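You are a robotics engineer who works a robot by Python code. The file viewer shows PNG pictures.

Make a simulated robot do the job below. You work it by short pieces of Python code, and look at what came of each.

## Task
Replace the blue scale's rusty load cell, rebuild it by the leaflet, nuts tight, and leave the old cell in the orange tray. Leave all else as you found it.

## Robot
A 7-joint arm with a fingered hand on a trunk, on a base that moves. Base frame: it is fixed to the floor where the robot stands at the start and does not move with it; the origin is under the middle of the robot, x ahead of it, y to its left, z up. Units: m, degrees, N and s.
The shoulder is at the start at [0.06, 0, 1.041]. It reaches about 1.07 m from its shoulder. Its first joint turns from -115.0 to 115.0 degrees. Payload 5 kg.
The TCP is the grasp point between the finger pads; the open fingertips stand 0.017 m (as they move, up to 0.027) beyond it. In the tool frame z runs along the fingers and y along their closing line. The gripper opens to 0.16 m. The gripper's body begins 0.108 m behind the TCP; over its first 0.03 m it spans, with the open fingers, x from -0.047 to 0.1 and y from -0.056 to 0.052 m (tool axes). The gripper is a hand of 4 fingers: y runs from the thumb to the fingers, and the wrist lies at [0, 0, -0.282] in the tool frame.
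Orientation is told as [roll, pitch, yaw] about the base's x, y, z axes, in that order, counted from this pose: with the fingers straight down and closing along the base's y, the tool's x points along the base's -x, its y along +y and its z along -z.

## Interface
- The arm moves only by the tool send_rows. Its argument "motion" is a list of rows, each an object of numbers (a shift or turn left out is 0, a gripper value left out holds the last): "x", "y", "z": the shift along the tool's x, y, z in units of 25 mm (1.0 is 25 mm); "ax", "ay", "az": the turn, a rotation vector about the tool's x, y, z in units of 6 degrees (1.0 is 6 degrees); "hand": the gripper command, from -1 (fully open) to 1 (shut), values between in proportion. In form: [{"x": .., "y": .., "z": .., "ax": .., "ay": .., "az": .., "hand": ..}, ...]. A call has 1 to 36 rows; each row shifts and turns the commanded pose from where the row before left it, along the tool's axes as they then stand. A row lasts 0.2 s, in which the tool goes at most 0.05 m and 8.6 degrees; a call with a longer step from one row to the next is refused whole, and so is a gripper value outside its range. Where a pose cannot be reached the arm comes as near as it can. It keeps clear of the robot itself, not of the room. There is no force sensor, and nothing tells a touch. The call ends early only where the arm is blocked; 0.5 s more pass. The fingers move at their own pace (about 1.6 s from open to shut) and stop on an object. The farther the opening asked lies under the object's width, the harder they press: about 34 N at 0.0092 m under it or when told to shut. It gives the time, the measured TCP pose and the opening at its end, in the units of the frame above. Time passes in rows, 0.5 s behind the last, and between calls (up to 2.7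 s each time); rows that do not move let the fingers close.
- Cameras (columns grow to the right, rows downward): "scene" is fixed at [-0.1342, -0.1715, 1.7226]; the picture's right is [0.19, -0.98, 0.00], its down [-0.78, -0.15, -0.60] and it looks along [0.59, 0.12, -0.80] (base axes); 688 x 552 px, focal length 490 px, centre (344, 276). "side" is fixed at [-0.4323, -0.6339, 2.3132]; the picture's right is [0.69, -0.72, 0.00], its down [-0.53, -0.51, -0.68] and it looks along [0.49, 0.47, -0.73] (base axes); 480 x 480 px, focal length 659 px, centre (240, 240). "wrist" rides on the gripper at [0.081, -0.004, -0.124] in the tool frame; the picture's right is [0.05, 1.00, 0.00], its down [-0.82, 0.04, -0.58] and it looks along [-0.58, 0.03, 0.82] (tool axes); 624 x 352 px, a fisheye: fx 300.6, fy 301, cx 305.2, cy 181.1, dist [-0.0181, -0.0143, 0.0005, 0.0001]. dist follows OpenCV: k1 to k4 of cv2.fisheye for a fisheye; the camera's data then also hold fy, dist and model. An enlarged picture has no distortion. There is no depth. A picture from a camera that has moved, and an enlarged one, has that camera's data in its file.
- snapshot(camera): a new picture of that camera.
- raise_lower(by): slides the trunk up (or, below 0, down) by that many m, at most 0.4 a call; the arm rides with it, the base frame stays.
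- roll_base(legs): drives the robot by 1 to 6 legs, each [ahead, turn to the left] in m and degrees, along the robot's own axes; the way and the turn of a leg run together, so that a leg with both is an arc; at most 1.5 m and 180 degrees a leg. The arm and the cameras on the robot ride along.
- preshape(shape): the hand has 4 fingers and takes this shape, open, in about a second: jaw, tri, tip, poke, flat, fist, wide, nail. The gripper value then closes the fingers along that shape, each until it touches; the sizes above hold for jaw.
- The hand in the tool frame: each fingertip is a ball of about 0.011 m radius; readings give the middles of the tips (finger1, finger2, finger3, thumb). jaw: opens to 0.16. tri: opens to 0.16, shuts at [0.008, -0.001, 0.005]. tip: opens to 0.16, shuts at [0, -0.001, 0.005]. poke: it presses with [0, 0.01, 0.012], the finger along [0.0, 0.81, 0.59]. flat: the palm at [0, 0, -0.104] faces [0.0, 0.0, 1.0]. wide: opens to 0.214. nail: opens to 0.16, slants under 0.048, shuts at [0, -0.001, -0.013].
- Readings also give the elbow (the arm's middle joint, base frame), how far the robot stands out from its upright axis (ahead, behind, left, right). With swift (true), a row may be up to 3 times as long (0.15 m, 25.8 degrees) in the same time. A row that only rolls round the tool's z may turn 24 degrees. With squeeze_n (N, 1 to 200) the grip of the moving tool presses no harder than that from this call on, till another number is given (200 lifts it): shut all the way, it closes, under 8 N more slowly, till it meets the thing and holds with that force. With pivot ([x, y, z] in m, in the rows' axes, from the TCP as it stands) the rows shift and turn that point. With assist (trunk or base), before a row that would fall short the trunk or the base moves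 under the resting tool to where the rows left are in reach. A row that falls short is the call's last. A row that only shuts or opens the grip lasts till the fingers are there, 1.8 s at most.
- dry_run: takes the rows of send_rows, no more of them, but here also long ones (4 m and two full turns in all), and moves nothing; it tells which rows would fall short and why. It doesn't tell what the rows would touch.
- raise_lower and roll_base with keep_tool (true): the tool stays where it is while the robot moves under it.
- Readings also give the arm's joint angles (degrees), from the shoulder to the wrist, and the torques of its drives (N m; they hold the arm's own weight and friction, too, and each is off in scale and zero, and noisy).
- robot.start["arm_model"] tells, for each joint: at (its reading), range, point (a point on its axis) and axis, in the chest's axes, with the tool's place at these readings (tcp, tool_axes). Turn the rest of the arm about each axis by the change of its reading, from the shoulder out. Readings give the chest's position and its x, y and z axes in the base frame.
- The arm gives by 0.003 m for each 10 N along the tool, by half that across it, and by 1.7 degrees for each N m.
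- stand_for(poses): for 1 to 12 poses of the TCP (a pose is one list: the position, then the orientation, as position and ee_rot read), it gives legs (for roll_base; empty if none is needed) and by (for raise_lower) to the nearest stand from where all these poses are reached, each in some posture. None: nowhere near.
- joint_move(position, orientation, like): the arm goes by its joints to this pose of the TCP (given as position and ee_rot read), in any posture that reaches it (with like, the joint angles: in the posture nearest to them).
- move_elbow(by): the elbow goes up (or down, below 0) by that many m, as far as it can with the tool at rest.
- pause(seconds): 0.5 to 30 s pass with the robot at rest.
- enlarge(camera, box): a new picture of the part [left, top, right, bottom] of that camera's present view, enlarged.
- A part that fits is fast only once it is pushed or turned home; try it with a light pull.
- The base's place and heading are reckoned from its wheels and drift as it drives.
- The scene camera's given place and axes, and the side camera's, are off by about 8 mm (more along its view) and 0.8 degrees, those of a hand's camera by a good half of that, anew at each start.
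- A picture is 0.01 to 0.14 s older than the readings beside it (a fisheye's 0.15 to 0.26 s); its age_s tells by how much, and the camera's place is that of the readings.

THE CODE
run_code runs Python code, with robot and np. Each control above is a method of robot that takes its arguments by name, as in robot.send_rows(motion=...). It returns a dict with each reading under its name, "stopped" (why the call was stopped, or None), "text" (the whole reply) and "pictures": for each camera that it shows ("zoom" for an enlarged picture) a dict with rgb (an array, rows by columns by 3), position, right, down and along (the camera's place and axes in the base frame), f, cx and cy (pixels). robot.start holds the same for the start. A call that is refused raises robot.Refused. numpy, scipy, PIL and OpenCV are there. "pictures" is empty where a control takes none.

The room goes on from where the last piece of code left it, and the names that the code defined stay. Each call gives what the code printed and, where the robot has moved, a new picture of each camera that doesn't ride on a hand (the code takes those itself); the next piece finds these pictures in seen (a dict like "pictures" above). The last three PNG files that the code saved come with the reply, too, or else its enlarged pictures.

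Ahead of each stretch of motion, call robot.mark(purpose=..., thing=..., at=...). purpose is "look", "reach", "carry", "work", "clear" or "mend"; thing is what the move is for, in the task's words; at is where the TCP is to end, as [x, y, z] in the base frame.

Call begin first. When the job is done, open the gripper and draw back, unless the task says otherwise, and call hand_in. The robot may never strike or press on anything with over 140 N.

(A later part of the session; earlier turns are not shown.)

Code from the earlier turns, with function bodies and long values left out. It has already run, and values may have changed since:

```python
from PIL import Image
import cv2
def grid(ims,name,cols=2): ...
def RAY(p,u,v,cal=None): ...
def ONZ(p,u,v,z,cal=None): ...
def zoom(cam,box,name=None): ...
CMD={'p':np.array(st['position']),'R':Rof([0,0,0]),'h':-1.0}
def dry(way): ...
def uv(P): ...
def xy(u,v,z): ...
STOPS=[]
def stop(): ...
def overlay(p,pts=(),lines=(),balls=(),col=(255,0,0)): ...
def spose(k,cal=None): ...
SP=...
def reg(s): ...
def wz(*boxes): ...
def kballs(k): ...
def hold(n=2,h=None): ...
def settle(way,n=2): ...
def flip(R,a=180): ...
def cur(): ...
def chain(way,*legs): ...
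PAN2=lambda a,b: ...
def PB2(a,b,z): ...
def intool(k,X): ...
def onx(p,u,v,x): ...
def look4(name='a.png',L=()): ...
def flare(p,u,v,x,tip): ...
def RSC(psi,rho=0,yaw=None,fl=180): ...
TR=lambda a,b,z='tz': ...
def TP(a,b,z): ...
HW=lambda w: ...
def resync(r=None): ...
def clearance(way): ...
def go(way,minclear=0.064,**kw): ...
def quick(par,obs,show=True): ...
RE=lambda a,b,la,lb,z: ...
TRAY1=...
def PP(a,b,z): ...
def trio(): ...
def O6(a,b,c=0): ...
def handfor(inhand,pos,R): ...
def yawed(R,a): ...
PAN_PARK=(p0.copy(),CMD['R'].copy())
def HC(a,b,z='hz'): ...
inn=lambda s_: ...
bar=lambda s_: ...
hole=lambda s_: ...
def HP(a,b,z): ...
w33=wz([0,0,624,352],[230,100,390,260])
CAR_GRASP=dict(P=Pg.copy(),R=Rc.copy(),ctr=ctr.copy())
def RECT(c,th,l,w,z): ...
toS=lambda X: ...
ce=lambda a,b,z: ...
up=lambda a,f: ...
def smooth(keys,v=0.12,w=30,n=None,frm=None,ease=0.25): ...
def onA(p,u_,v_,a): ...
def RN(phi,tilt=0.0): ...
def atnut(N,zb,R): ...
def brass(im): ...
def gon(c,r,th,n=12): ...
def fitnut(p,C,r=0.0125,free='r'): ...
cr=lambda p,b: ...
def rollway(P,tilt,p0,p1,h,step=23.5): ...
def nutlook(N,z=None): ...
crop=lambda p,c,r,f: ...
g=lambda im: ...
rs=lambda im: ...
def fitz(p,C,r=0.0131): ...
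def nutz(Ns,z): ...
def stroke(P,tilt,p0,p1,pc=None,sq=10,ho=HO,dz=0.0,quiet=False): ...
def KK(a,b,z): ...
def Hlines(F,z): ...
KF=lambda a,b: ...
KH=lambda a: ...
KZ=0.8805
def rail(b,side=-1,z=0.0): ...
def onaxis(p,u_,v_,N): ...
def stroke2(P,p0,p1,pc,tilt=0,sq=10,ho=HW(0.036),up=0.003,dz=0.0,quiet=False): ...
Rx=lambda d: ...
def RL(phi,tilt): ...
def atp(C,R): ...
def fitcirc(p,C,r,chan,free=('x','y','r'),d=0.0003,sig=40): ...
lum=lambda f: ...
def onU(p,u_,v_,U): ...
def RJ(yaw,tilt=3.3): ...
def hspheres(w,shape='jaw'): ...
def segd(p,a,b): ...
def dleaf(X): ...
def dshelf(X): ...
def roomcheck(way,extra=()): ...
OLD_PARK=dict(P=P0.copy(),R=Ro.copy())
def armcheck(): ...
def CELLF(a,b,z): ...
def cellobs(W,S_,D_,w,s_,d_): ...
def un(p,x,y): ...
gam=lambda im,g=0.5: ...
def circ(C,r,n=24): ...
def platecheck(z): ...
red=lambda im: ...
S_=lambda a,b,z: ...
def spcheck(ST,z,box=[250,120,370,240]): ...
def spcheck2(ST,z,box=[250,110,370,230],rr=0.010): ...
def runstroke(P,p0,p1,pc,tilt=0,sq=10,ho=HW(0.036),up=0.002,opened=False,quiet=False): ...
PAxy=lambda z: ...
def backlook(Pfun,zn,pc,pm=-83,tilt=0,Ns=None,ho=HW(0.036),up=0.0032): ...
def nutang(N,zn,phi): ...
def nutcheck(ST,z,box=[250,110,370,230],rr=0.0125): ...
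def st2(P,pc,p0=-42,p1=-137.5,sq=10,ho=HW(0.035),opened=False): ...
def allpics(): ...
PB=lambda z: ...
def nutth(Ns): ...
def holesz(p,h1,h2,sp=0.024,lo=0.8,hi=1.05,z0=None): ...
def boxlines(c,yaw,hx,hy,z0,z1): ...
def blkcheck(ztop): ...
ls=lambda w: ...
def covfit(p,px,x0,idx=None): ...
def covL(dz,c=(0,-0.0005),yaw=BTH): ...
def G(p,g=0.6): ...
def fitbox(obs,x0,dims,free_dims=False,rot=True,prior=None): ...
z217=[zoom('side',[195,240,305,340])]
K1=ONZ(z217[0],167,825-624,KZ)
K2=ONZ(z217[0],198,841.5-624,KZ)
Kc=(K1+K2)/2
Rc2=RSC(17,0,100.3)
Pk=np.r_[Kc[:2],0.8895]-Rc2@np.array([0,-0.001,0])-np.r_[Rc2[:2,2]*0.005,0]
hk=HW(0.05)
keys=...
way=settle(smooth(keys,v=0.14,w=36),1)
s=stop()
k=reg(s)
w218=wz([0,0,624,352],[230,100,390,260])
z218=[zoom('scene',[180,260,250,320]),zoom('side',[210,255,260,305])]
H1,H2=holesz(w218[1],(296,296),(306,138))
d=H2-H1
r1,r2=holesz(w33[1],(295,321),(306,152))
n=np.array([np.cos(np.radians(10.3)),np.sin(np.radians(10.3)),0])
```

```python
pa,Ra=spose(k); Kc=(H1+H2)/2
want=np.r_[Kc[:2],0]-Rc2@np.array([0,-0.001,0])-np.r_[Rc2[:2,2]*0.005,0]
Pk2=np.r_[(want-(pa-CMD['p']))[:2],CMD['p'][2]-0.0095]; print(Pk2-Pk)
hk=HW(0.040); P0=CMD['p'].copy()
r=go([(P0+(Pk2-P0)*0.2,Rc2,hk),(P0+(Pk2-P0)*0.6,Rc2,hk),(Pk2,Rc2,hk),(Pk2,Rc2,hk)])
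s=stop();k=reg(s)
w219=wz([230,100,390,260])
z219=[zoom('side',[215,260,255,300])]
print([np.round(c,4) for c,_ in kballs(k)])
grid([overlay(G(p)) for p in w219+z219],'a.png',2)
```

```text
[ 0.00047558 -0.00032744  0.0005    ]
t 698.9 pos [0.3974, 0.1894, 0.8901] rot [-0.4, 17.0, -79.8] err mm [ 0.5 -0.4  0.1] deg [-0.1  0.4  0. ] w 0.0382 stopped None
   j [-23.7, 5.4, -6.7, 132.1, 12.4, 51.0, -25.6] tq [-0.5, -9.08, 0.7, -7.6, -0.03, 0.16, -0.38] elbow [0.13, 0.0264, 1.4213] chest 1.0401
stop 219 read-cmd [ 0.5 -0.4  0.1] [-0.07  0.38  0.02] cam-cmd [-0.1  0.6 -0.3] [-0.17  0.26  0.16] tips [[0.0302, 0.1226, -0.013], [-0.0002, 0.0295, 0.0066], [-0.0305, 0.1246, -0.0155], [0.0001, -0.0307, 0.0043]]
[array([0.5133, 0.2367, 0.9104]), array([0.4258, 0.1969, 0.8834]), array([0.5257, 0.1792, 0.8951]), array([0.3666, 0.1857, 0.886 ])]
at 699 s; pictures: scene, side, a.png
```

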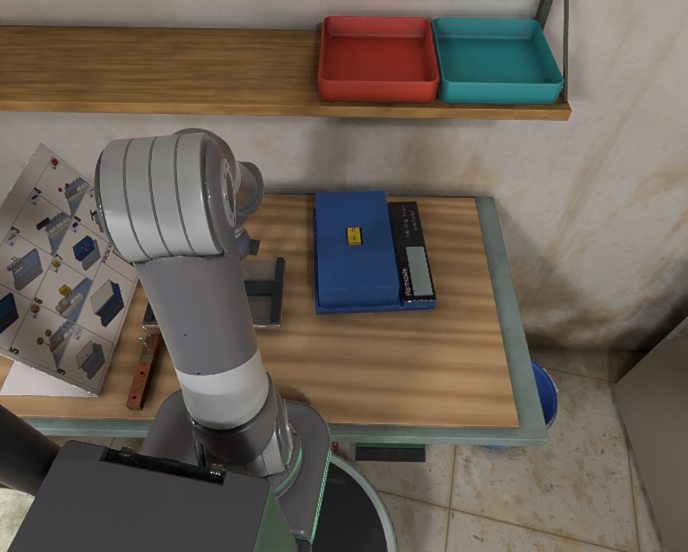

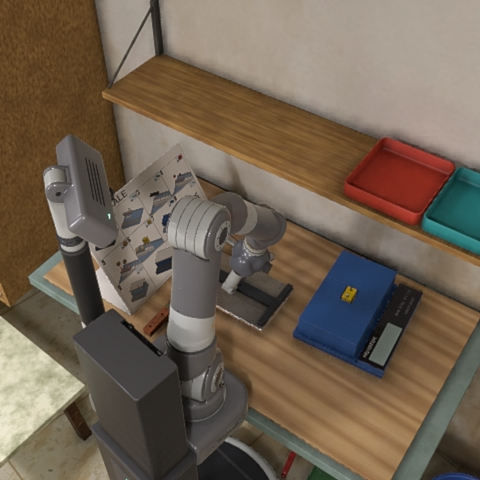

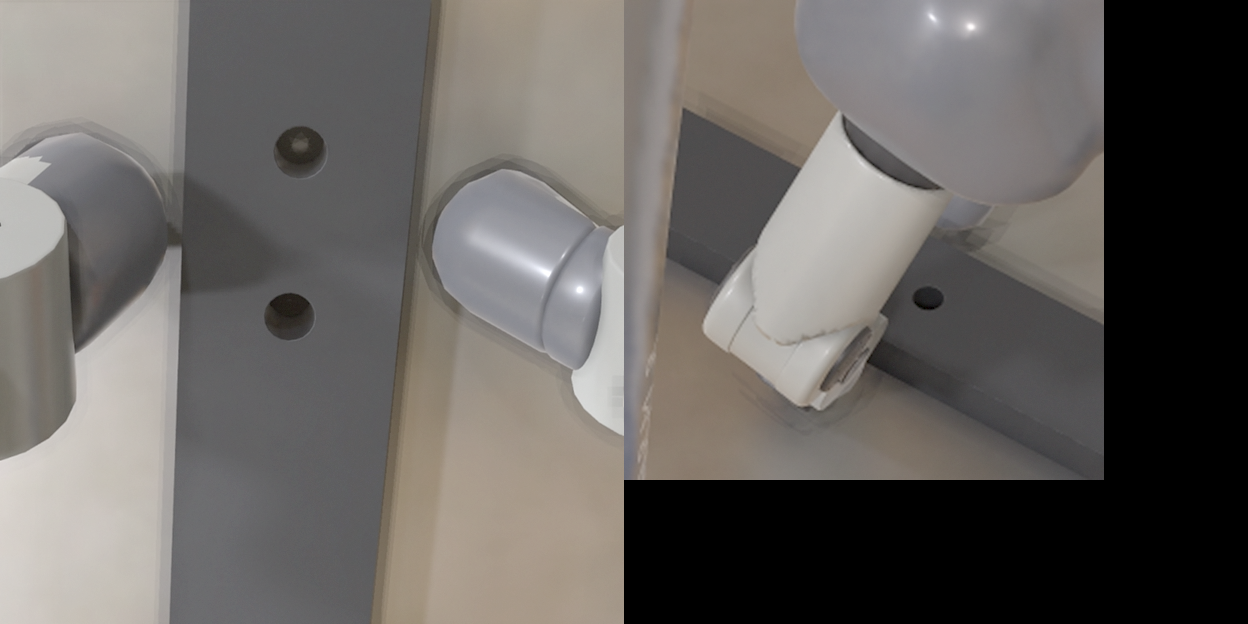

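```python
r=go([(Pk2,Rc2,1.0),(Pk2,Rc2,1.0),(Pk2,Rc2,1.0)],squeeze_n=14)
s=stop();k=reg(s); w220=wz([230,100,390,260])
robot.mark(purpose='carry',thing='black carrier',at=[0.5558,-0.074,0.94])
r=go([(Pk2+[0,0,z],Rc2,1.0) for z in (0.0015,0.003,0.0045,0.006)])
s=stop();k=reg(s); w220+=wz([230,100,390,260],[0,0,624,352])
z220=[zoom('side',[215,260,300,335])]
grid([overlay(G(p)) for p in w220+z220],'a.png',2)
```

```text
t 700.0 pos [0.3967, 0.1906, 0.8893] rot [-0.4, 17.0, -79.8] err mm [-0.2  0.8 -0.7] deg [-0.1  0.4  0. ] w 0.0285 stopped None
   j [-23.7, 5.3, -6.7, 132.1, 12.3, 51.1, -25.6] tq [-0.31, -9.23, 0.7, -8.95, -0.04, -0.23, -0.4] elbow [0.13, 0.0264, 1.4213] chest 1.0401
stop 220 read-cmd [-0.2  0.8 -0.7] [-0.07  0.38  0.02] cam-cmd [ 0.3  1.5 -0.7] [0.03 0.27 0.18] tips [[0.0309, 0.1217, -0.013], [0.0, 0.0227, 0.0062], [-0.0306, 0.1215, -0.013], [-0.0003, -0.0274, 0.0041]]
t 701.3 pos [0.3983, 0.1902, 0.8956] rot [0.0, 17.1, -79.6] err mm [ 1.4  0.4 -0.4] deg [0.1 0.  0.1] w 0.0223 stopped None
   j [-23.6, 4.6, -6.7, 131.8, 11.6, 51.8, -25.4] tq [-0.36, -10.1, 0.83, -7.81, 0.04, 0.37, -0.36] elbow [0.127, 0.0227, 1.4252] chest 1.0401
stop 221 read-cmd [ 1.4  0.4 -0.4] [0.1  0.02 0.1 ] cam-cmd [1.1 1.7 0.3] [ 0.01 -0.02  0.15] tips [[0.0306, 0.1022, 0.0014], [-0.0004, 0.0154, 0.0044], [-0.0299, 0.1028, 0.0012], [0.0002, -0.0212, 0.0026]]
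at 701 s; pictures: scene, side, a.png
```

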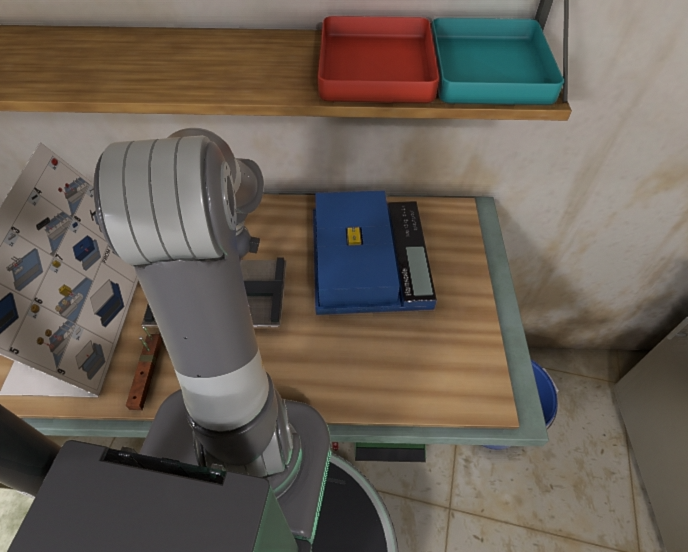

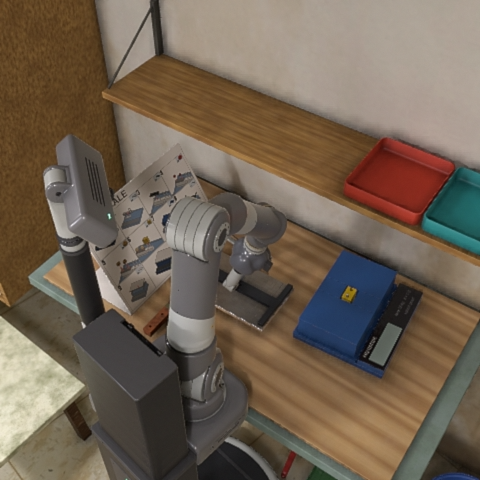

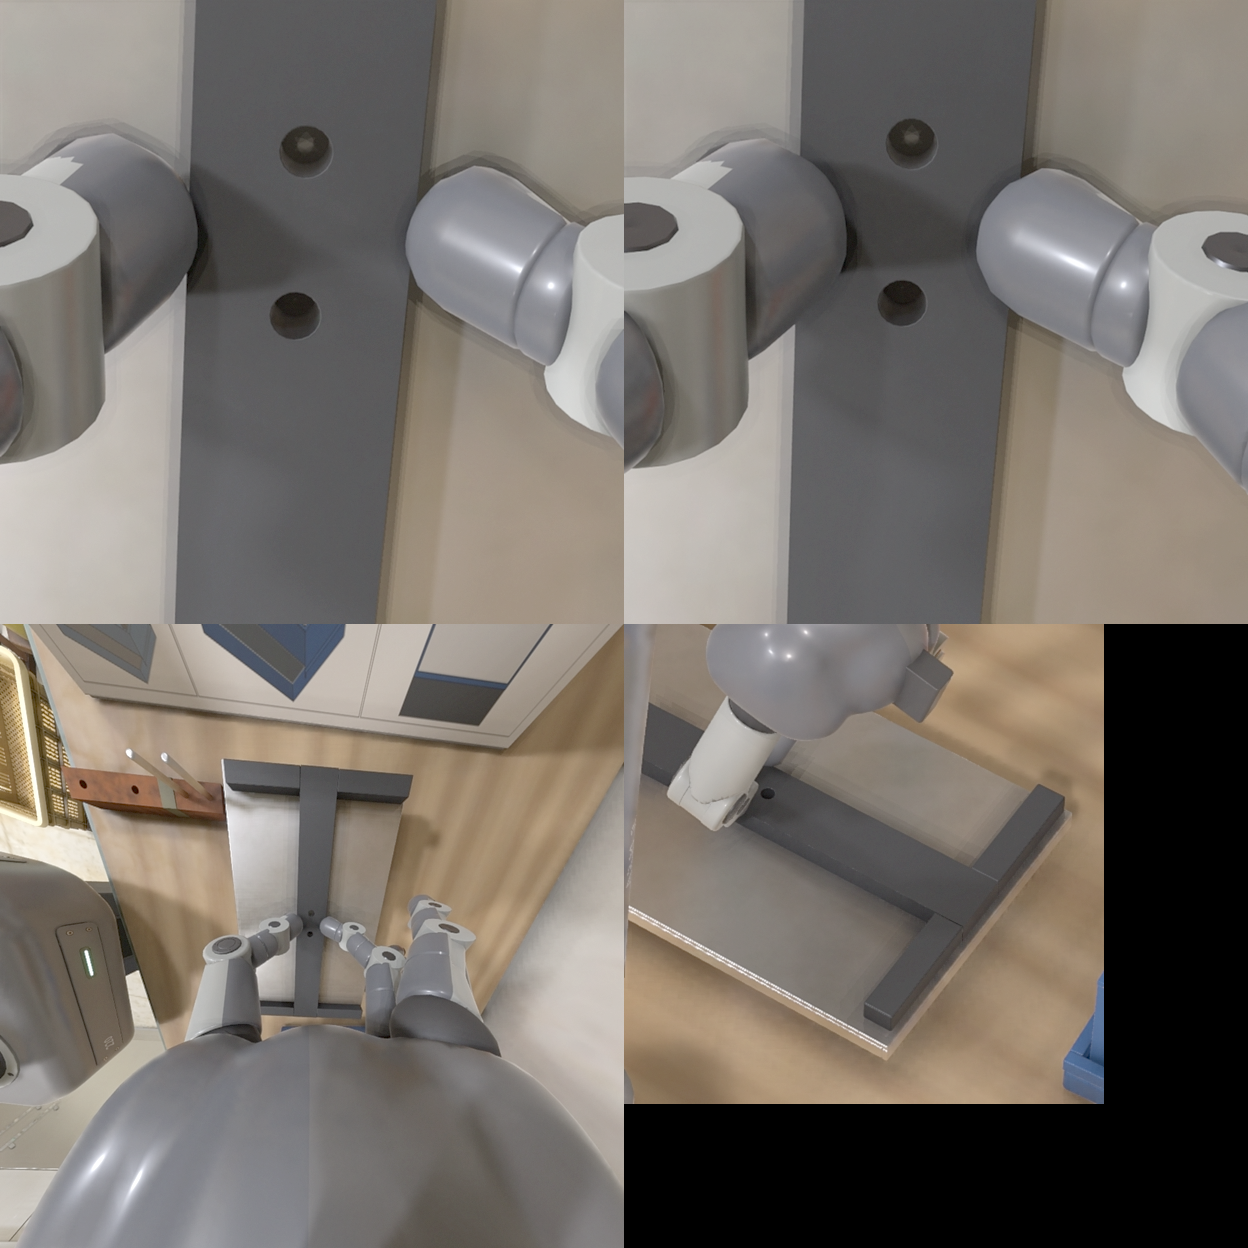

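```python
p=w220[2]
for nm,px,z in (('pin a',(131,754-624),0.905),('pin b',(165,757-624),0.905),('pinbase b',(208,797-624),0.855),('pinbase a',(176,793-624),0.855),('cb near-far',(223,760-624),0.881),('cb far',(413,775-624),0.881),('pan near edge',(232,860-624),0.869),('pan near edge',(240,930-624),0.869),('pan far edge',(396,850-624),0.869),('pan far edge',(380,930-624),0.869)):
    print(nm,np.round(uv(ONZ(p,*px,z)),4))
print('old',OLD_PARK, uv(Kc), TRAY1, PAN_PARK)
for rho in (7.5,-7.5): R_=RSC(17,rho,100.3); print(rho,'thumb z',(R_@np.array([0,-0.027,0.004]))[2],'f2 z',(R_@np.array([0,0.025,0.006]))[2])
for (u_,v_,rho) in ((0.350,0.140,-7.5),(0.350,0.140,7.5),(0.350,0.10,-7.5),(0.350,0.10,7.5)):
    R_=RSC(17,rho,100.3); P_=xy(u_,v_,0.886); w_=P_-R_[:,2]*0.282
    print(u_,v_,rho,np.linalg.norm(w_-[0.06,0,1.04])); dry(smooth([(P_,R_,0.6)],n=5))
```

```text
pin a [0.2879 0.2397 0.905 ]
pin b [0.3107 0.2402 0.905 ]
pinbase b [0.3072 0.2416 0.855 ]
pinbase a [0.2756 0.2421 0.855 ]
cb near-far [0.3384 0.2562 0.881 ]
cb far [0.4972 0.2603 0.881 ]
pan near edge [0.3333 0.1837 0.869 ]
pan near edge [0.3362 0.1072 0.869 ]
pan far edge [0.5035 0.2072 0.869 ]
pan far edge [0.5064 0.1208 0.869 ]
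old {'P': array([0.1941037 , 0.2784632 , 0.85343051]), 'R': array([[-0.98493624, -0.1656477 ,  0.04961284],
       [-0.16305514,  0.98522307,  0.05242643],
       [-0.05756403,  0.04354706, -0.99739162]])} [0.42170052 0.12466995 0.88108013] {'c': array([0.39228259, 0.19104421]), 'th': np.float64(0.17623597671523022)} (array([0.39407853, 0.19388978, 0.86052594]), array([[-0.17468313,  0.9844351 , -0.01932181],
       [ 0.93941209,  0.17250801,  0.29621936],
       [ 0.2949419 ,  0.03359338, -0.95492448]]))
7.5 thumb z -0.00026828655488615765 f2 z -0.008951895422742613
-7.5 thumb z -0.007316700934768943 f2 z -0.0024255858117400338
0.35 0.14 -7.5 0.28864185736566694
would fall short: row 5 (row 5: joint 4 at its end (1 is at the shoulder); short by 0.007 m and 1.0 degrees; the last pose is in reach with the trunk moved by -0.05 m; with assist the robot looks for a place from which the rows are in reach)
fingertips at the last pose, as now bent (base frame): [[0.417, 0.242, 0.905], [0.339, 0.2, 0.883], [0.429, 0.186, 0.888], [0.302, 0.193, 0.879]]
0.35 0.14 7.5 0.3529647253404372
every row is in reach
fingertips at the last pose, as now bent (base frame): [[0.419, 0.242, 0.879], [0.338, 0.2, 0.879], [0.426, 0.185, 0.861], [0.301, 0.193, 0.884]]
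0.35 0.1 -7.5 0.28207941028992
would fall short: row 4, 5 (row 4: joint 4 at its end (1 is at the shoulder); short by 0.004 m and 0.0 degrees; the last pose is in reach with the trunk moved by -0.05 m; with assist the robot looks for a place from which the rows are in reach)
fingertips at the last pose, as now bent (base frame): [[0.423, 0.203, 0.905], [0.346, 0.16, 0.883], [0.435, 0.146, 0.888], [0.308, 0.153, 0.879]]
0.35 0.1 7.5 0.34749219440841955
every row is in reach
fingertips at the last pose, as now bent (base frame): [[0.425, 0.203, 0.879], [0.344, 0.16, 0.879], [0.433, 0.146, 0.861], [0.308, 0.153, 0.885]]
at 701 s; pictures: scene, side
```

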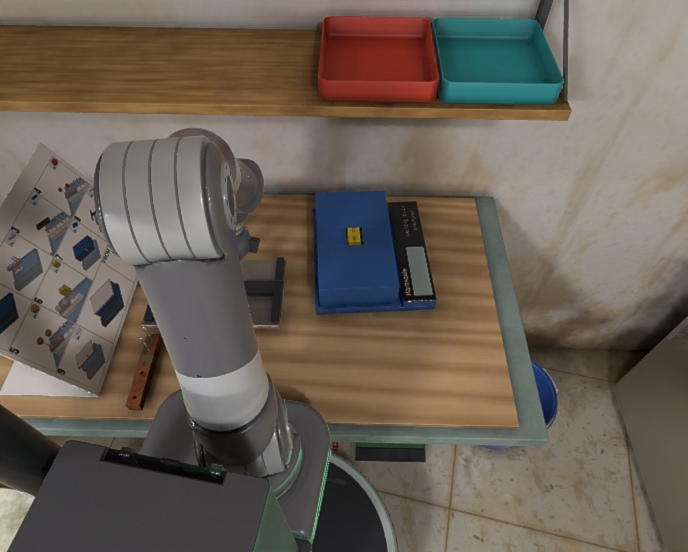

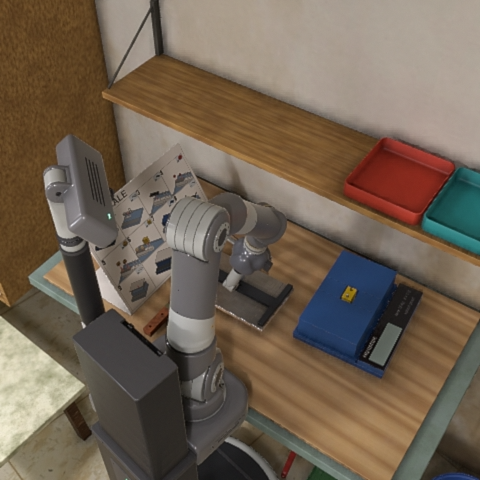

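```python
s=stop();k=reg(s)
Image.fromarray(cv2.resize(G(s['fish'])['rgb'] if isinstance(G(s['fish']),dict) else G(s['fish']),None,fx=2,fy=2,interpolation=cv2.INTER_CUBIC)).save('w.png')
a=robot.snapshot(camera='scene')['pictures']['scene']; b=robot.snapshot(camera='side')['pictures']['side']
Image.fromarray(cv2.resize(a['rgb'],None,fx=2,fy=2,interpolation=cv2.INTER_CUBIC)).save('sc.png')
Image.fromarray(cv2.resize(b['rgb'],None,fx=2,fy=2,interpolation=cv2.INTER_CUBIC)).save('sd.png')
print(Kc,Pk2,CAR_GRASP)
```

```text
stop 222 read-cmd [ 1.4  0.4 -0.4] [0.1  0.02 0.1 ] cam-cmd [1.1 1.7 0.3] [ 0.01 -0.02  0.15] tips [[0.0306, 0.1022, 0.0014], [-0.0004, 0.0154, 0.0044], [-0.0299, 0.1028, 0.0012], [0.0002, -0.0212, 0.0026]]
[0.39565845 0.19190706 0.88108013] [0.39686009 0.18976167 0.89      ] {'P': array([ 0.55580542, -0.07399927,  0.938     ]), 'R': array([[ 9.29291723e-01,  2.36001486e-01,  2.84112992e-01],
       [ 2.25689343e-01, -9.71752694e-01,  6.90001567e-02],
       [ 2.92371705e-01,  3.58052072e-17, -9.56304756e-01]]), 'ctr': array([ 0.55721727, -0.07262732,  0.935     ])}
at 701 s; pictures: w.png, sc.png, sd.png
```

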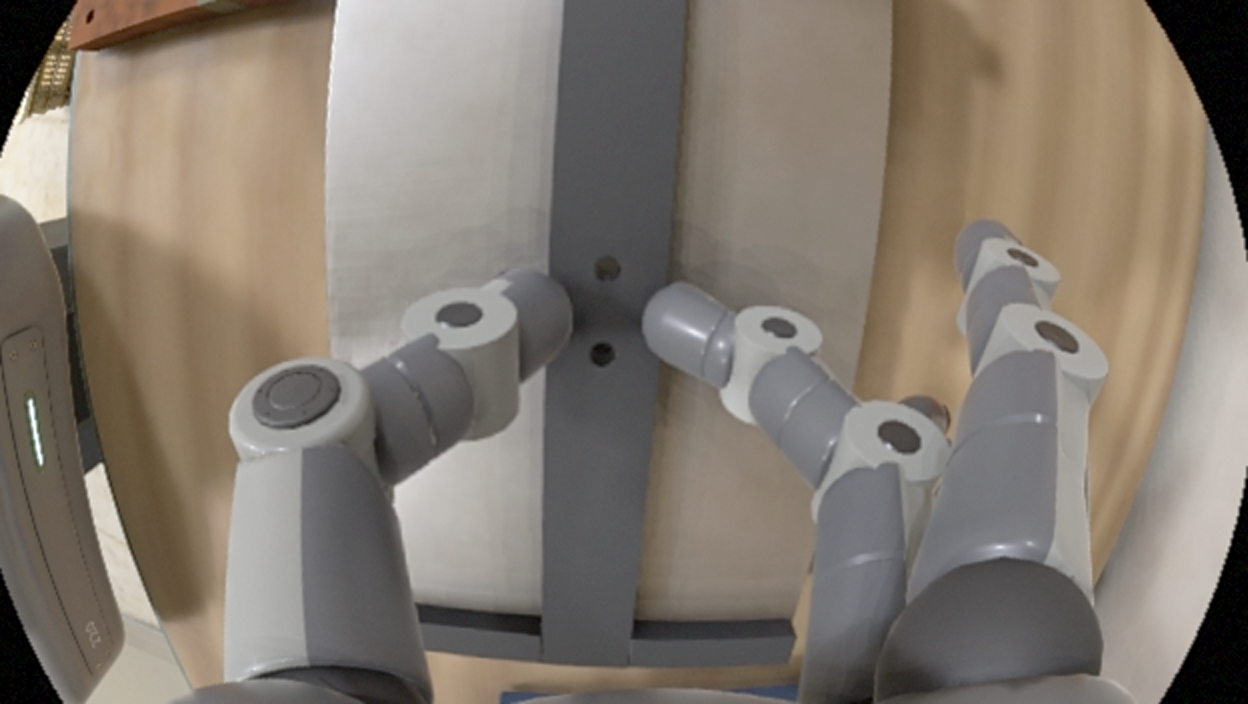

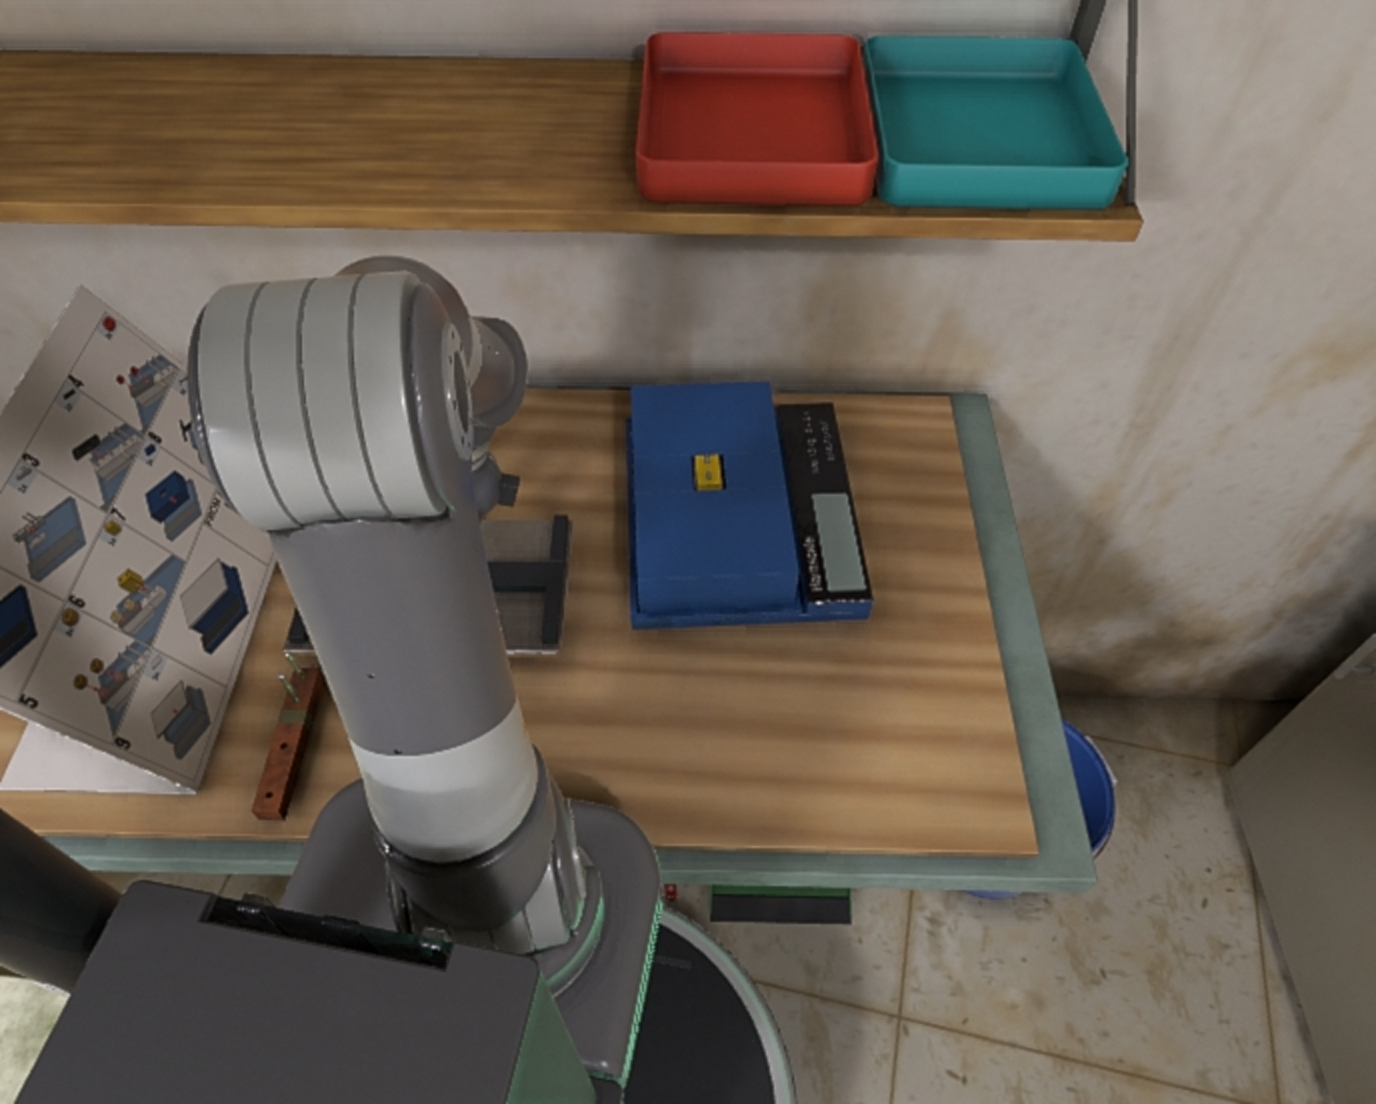

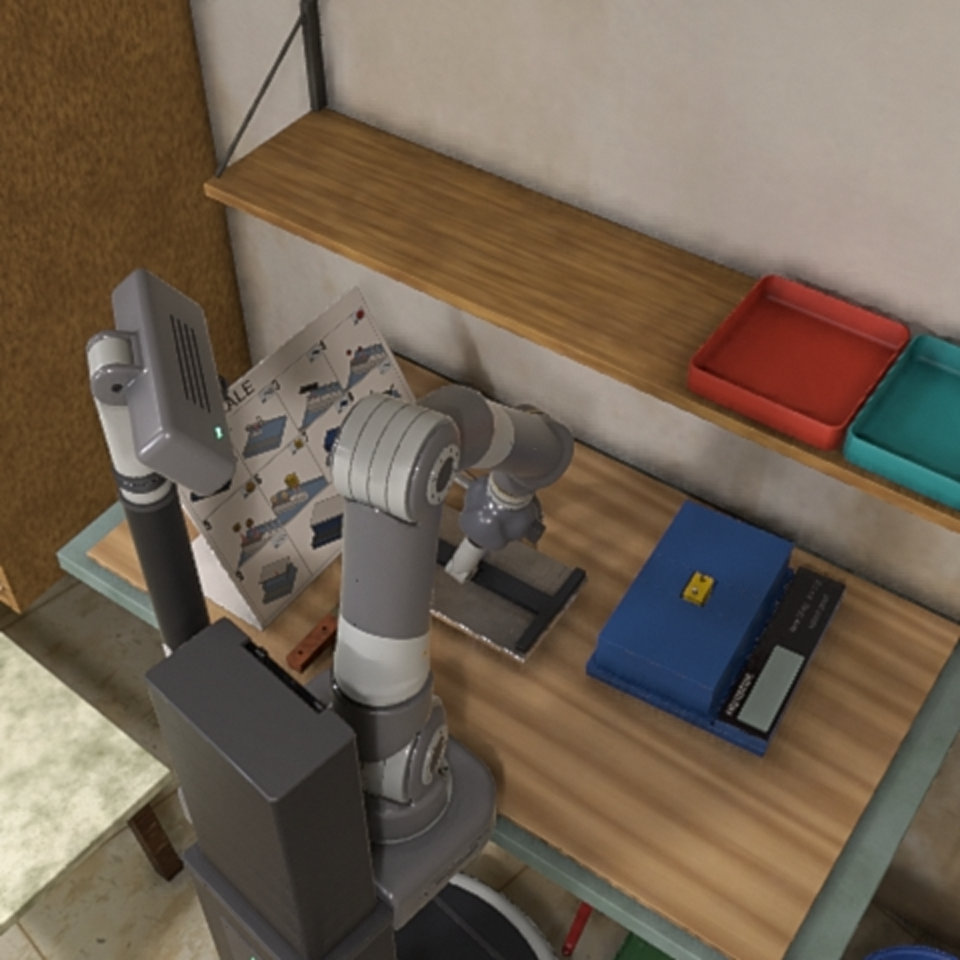

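```python
def gim(p):
    g=G(p); return g['rgb'] if isinstance(g,dict) else g
ims=[]
for i in (130,132,133,33,219,220):
    im=gim(STOPS[i]['fish'])[90:270,170:450]
    im=cv2.resize(im,None,fx=3.2,fy=3.2,interpolation=cv2.INTER_CUBIC); cv2.putText(im,str(i),(10,30),0,1,(255,0,0),2); ims.append(im)
grid(ims,'cmp.png',2)
z=wz([240,110,380,200])[0]; Image.fromarray(gim(z)).save('z.png')
```

```text
at 701 s; pictures: cmp.png, z.png
```

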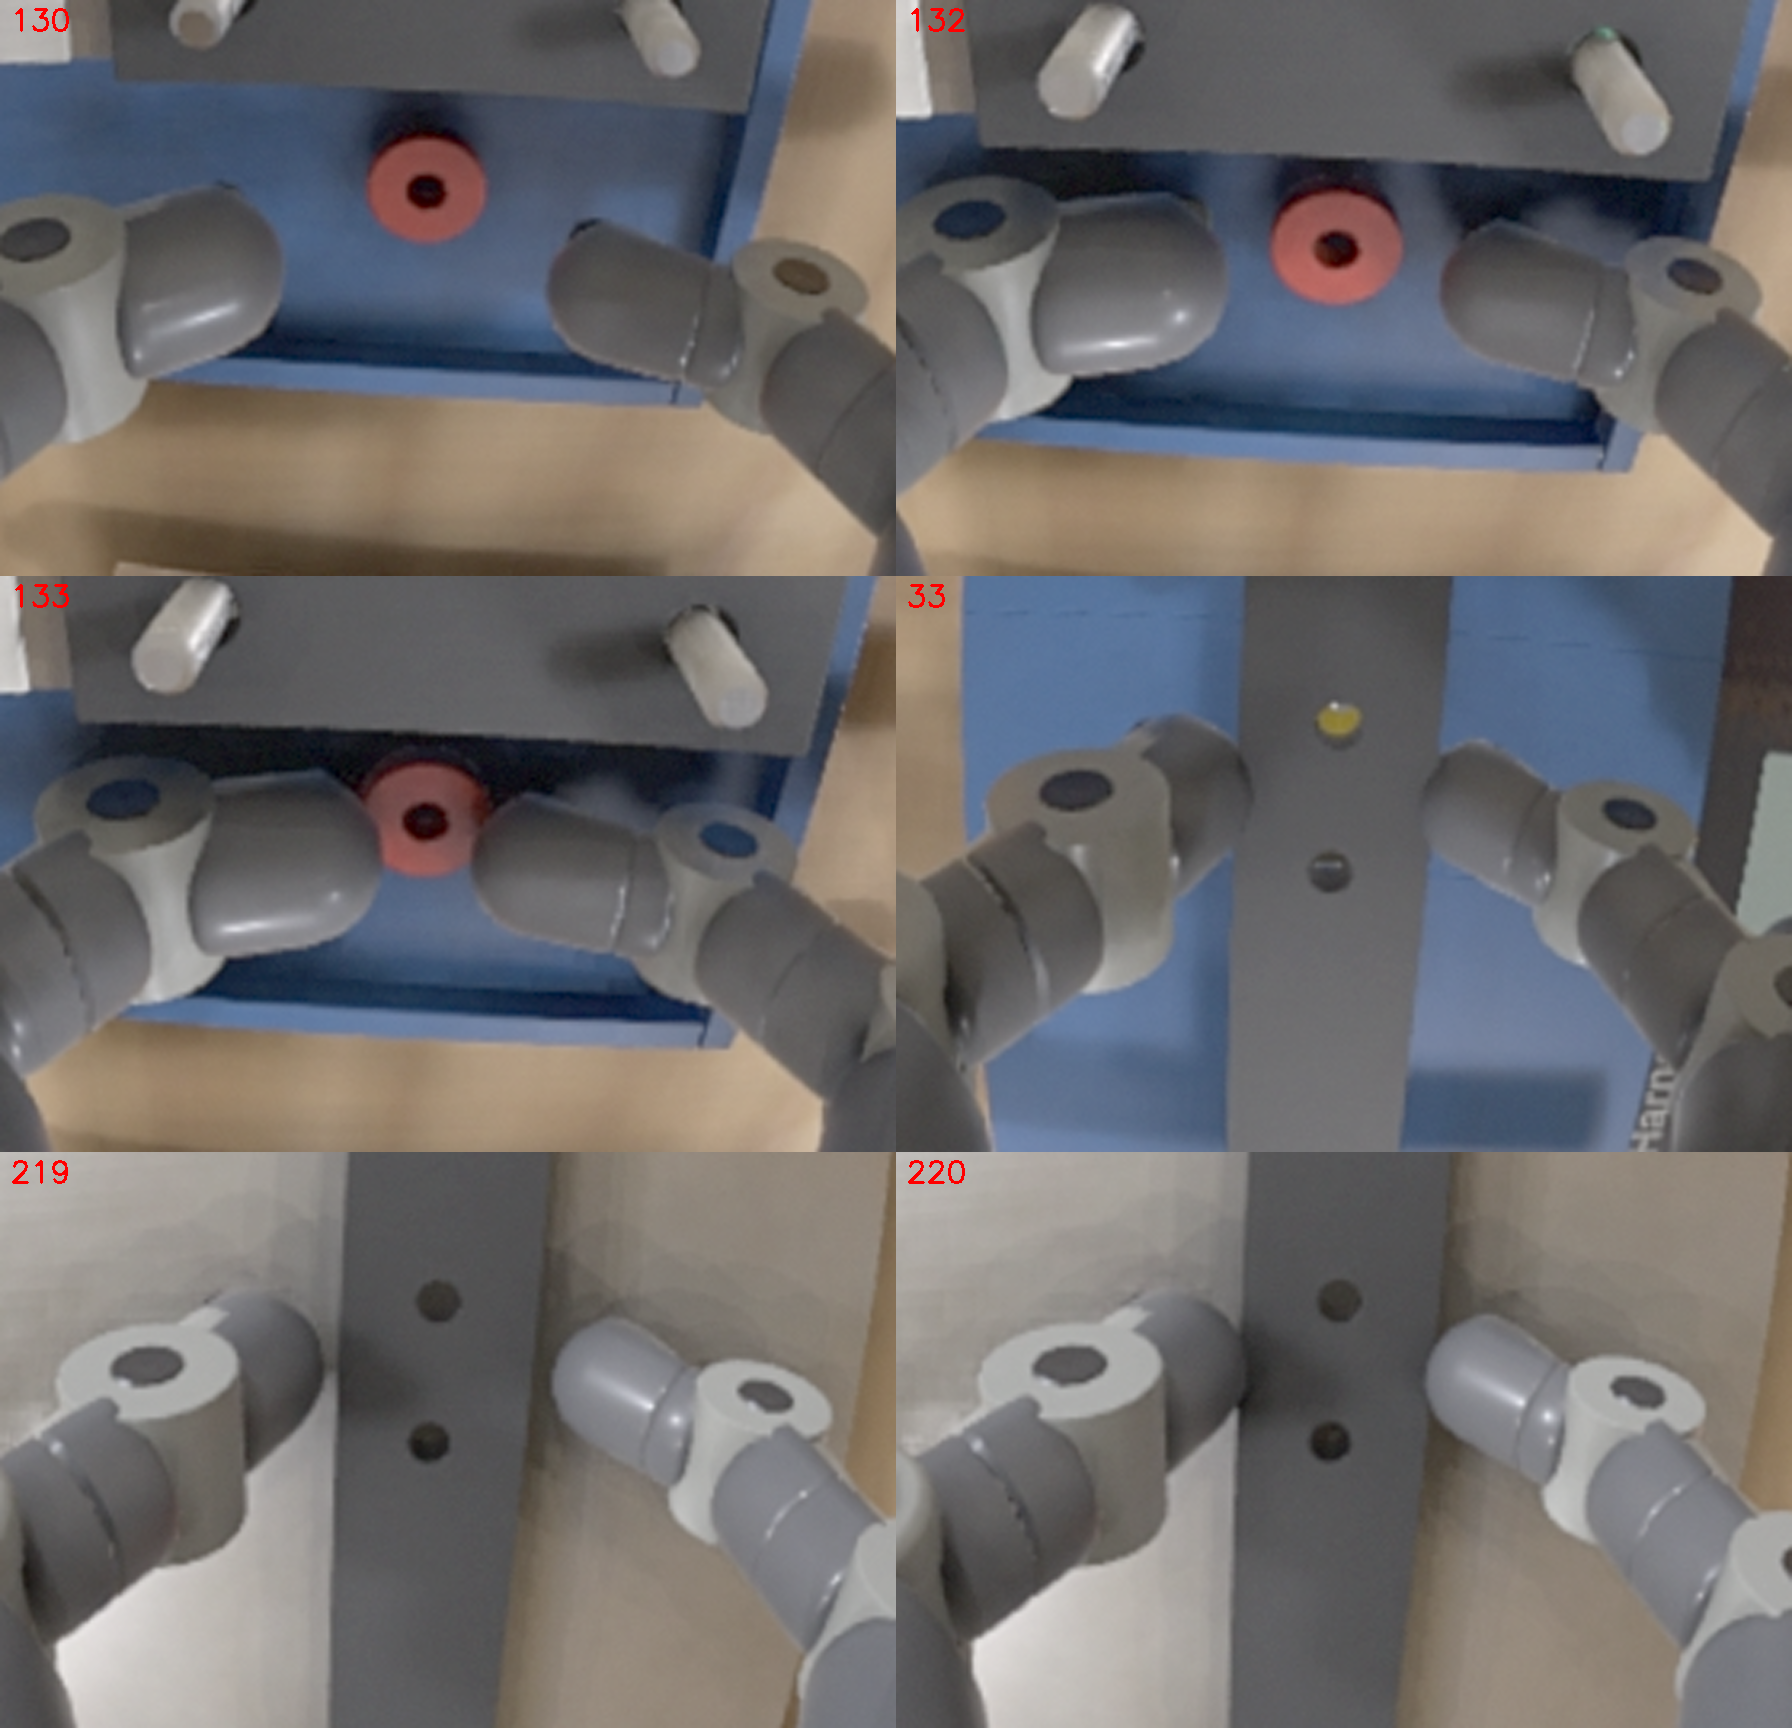

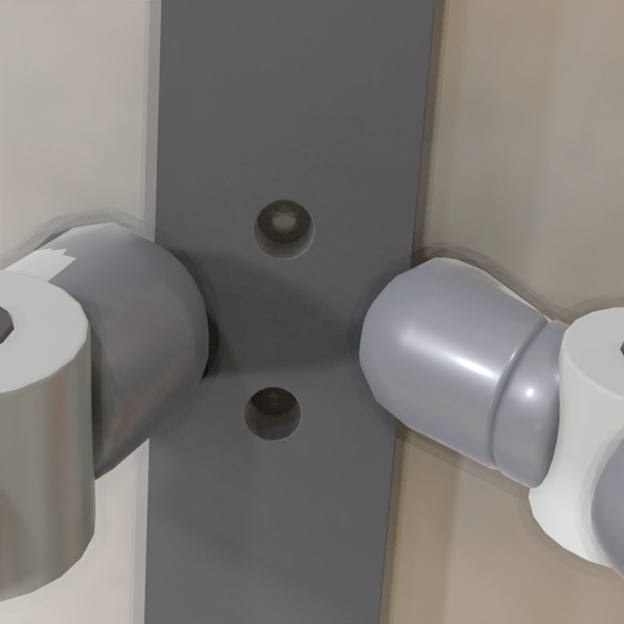

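```python
p=STOPS[-1]['fish']; p['stop']=STOPS[-1]['key']
for px in [(164,110),(163.5,80),(165,40),(167,10)]: print('near edge',np.round(uv(ONZ(p,*px,0.869)),4))
for px in [(444,60),(445,20),(441,110)]: print('far edge',np.round(uv(ONZ(p,*px,0.869)),4))
zs=zoom('scene',[110,270,230,420]); 
PINS=[(xy(0.28,0.241,0.855),xy(0.28,0.241,0.905)),(xy(0.31,0.241,0.855),xy(0.31,0.241,0.905))]
Image.fromarray(overlay(zs,lines=PINS)).save('z.png')
Ps=xy(0.349,0.170,0.8912)
off=Pk2-Kc; off[2]=0; print('off',off,uv(Kc))
Rr=RSC(17,-7.5,100.3)
w=smooth([(Ps+off,Rc2,0.5)],v=0.06)
w2=smooth([(Ps+off+[0,0,-0.004],Rr,0.5)],v=0.05,frm=w[-1])
r=dry(w+w2)
print(Rr@np.array([0,0.025,0.006]),Rr@np.array([0,-0.027,0.004]))
```

```text
near edge [0.3426 0.1418 0.869 ]
near edge [0.3433 0.1576 0.869 ]
near edge [0.3453 0.1775 0.869 ]
near edge [0.3472 0.1914 0.869 ]
far edge [0.4917 0.1799 0.869 ]
far edge [0.4879 0.1986 0.869 ]
far edge [0.4958 0.1543 0.869 ]
off [ 0.00120164 -0.00214539  0.        ] [0.42170052 0.12466995 0.88108013]
every row is in reach
fingertips at the last pose, as now bent (base frame): [[0.412, 0.269, 0.906], [0.335, 0.227, 0.884], [0.424, 0.213, 0.889], [0.297, 0.22, 0.88]]
[ 0.0248099   0.00629169 -0.00242559] [-0.02605549 -0.00354644 -0.0073167 ]
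at 701 s; pictures: scene, side, z.png
```

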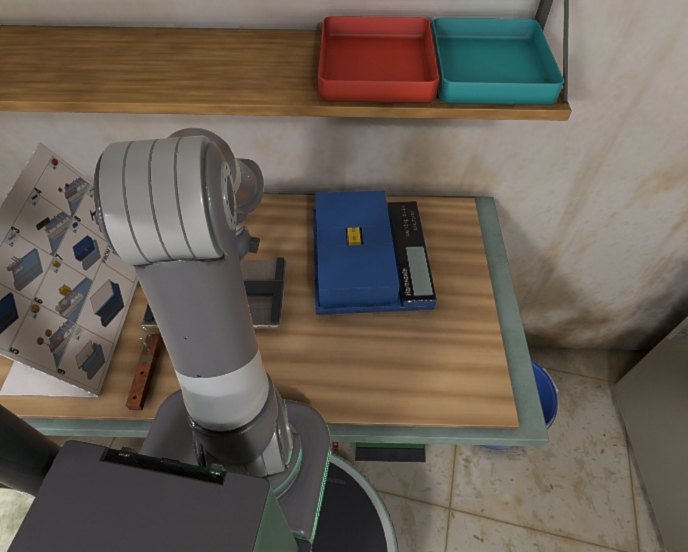

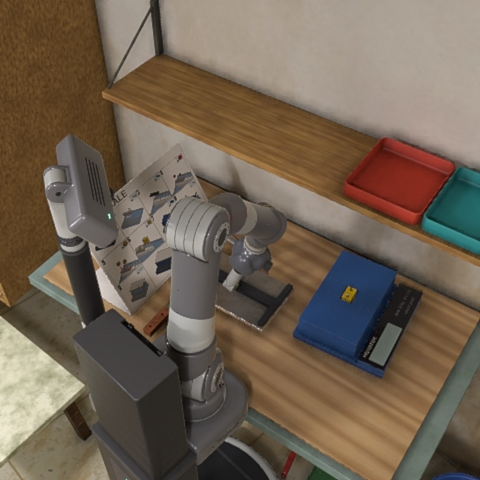

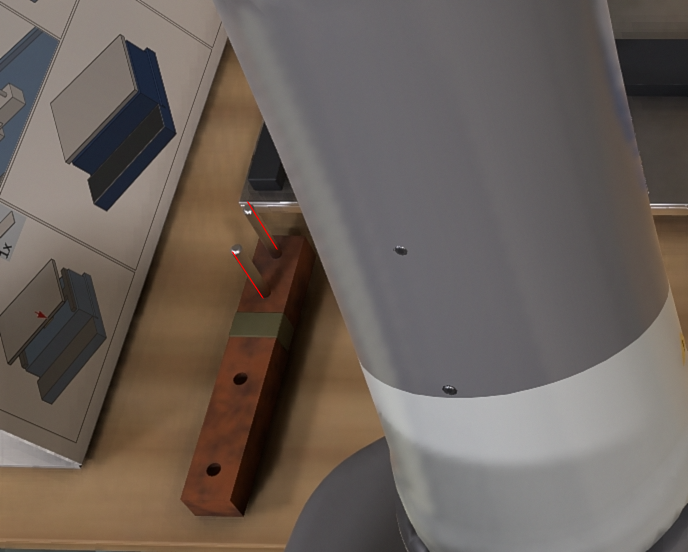

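```python
z=wz([120,20,300,200])[0]
L=[(xy(u_,0.08,0.869),xy(u_,0.24,0.869)) for u_ in (0.33,0.34)]
Image.fromarray(overlay(G(z) if isinstance(G(z),dict) else z,lines=L)).save('z.png')
```

```text
at 701 s; pictures: z.png
```

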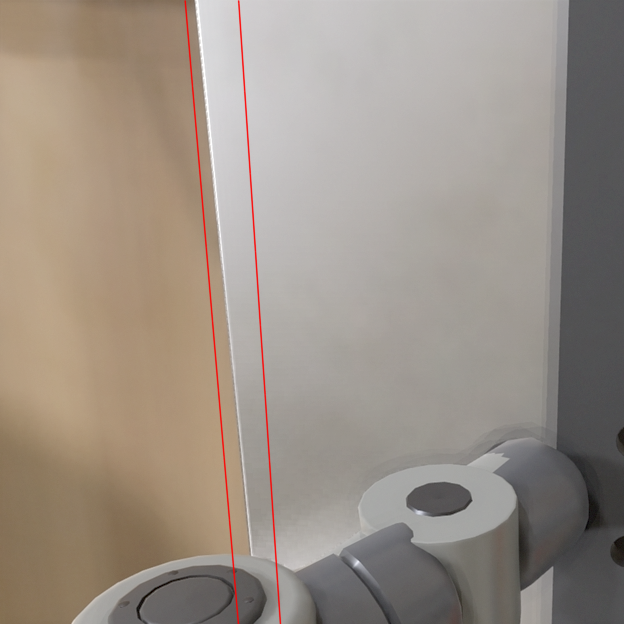

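```python
Pq=Pk2+np.array([0,0,0.001])
robot.mark(purpose='mend',thing='black carrier',at=Pq.tolist())
h=HW(0.040)
Pu=CMD['p']+np.array([0,0,0.002])
way=[(Pu,Rc2,h)]*4+[((Pu+Pq)/2,Rc2,h),(Pq,Rc2,h),(Pq,Rc2,h)]
go(way,squeeze_n=10)
s=stop();k=reg(s); z=wz([230,100,390,260])[0]; Image.fromarray(gim(z)).save('z.png')
```

```text
t 702.8 pos [0.3972, 0.1885, 0.8898] rot [-0.3, 17.0, -79.7] err mm [ 0.3 -1.3 -1.2] deg [-0.1  0.3  0.1] w 0.0396 stopped None
   j [-23.6, 5.2, -6.6, 132.3, 12.4, 51.0, -25.7] tq [0.11, -10.35, 0.19, -8.86, 0.14, 0.01, -0.42] elbow [0.1287, 0.0253, 1.4236] chest 1.0401
stop 223 read-cmd [ 0.3 -1.3 -1.2] [-0.05  0.28  0.09] cam-cmd [ 1.1  0.5 -1.1] [-0.11  0.2   0.21] tips [[0.0298, 0.1252, -0.0146], [-0.0002, 0.0298, 0.0058], [-0.0302, 0.1249, -0.0144], [0.0009, -0.033, 0.0042]]
at 703 s; pictures: scene, side, z.png
```

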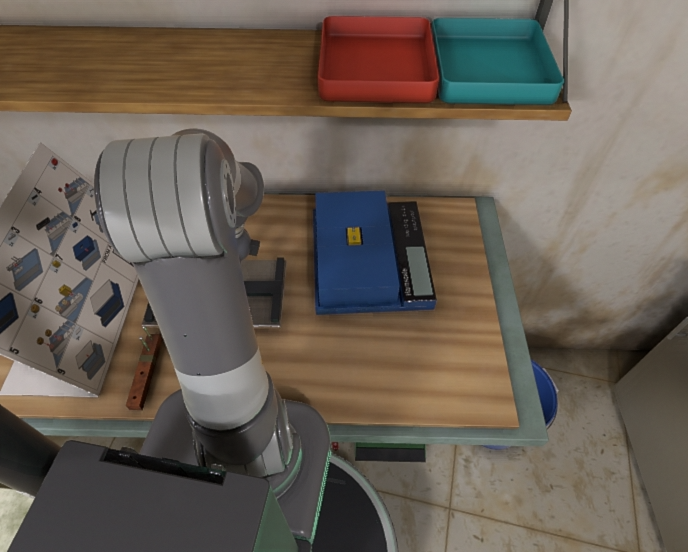

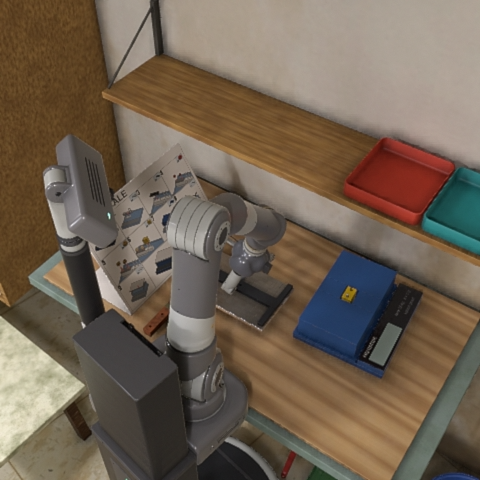

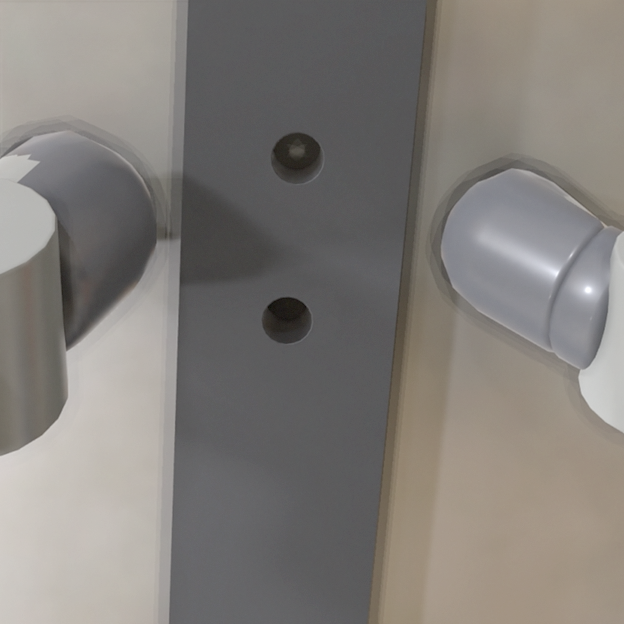

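```python
print([ (i,STOPS[i]['r']['gripper_width'],STOPS[i]['tips'][2]) for i in (32,33,34)])
go(hold(4,HW(0.026)),squeeze_n=8)
s=stop();k=reg(s); z=wz([230,100,390,260])[0]; Image.fromarray(gim(z)).save('z.png')
print([np.round(uv(c),4) for c,_ in kballs(k)])
```

```text
[(32, 0.0282, array([-0.0302,  0.1251, -0.0151])), (33, 0.0264, array([-0.0301,  0.0943,  0.0037])), (34, 0.0264, array([-0.0301,  0.0943,  0.0037]))]
t 704.1 pos [0.3977, 0.1884, 0.8896] rot [-0.2, 17.0, -79.7] err mm [ 0.8 -1.4 -1.4] deg [-0.   0.2  0.1] w 0.0296 stopped None
   j [-23.6, 5.2, -6.6, 132.3, 12.4, 50.9, -25.7] tq [-0.25, -11.03, 0.84, -8.59, 0.27, 0.13, -0.35] elbow [0.1287, 0.0253, 1.4236] chest 1.0401
stop 224 read-cmd [ 0.8 -1.4 -1.4] [-0.03  0.19  0.06] cam-cmd [ 1.6  0.5 -1.4] [-0.12  0.14  0.19] tips [[0.0304, 0.111, -0.0047], [-0.0002, 0.0226, 0.0066], [-0.0298, 0.1103, -0.0041], [0.0, -0.0276, 0.0039]]
[array([0.5342, 0.1514, 0.9026]), array([0.4462, 0.1238, 0.8832]), array([0.5345, 0.094 , 0.8845]), array([0.396 , 0.1224, 0.8859])]
at 704 s; pictures: scene, side, z.png
```

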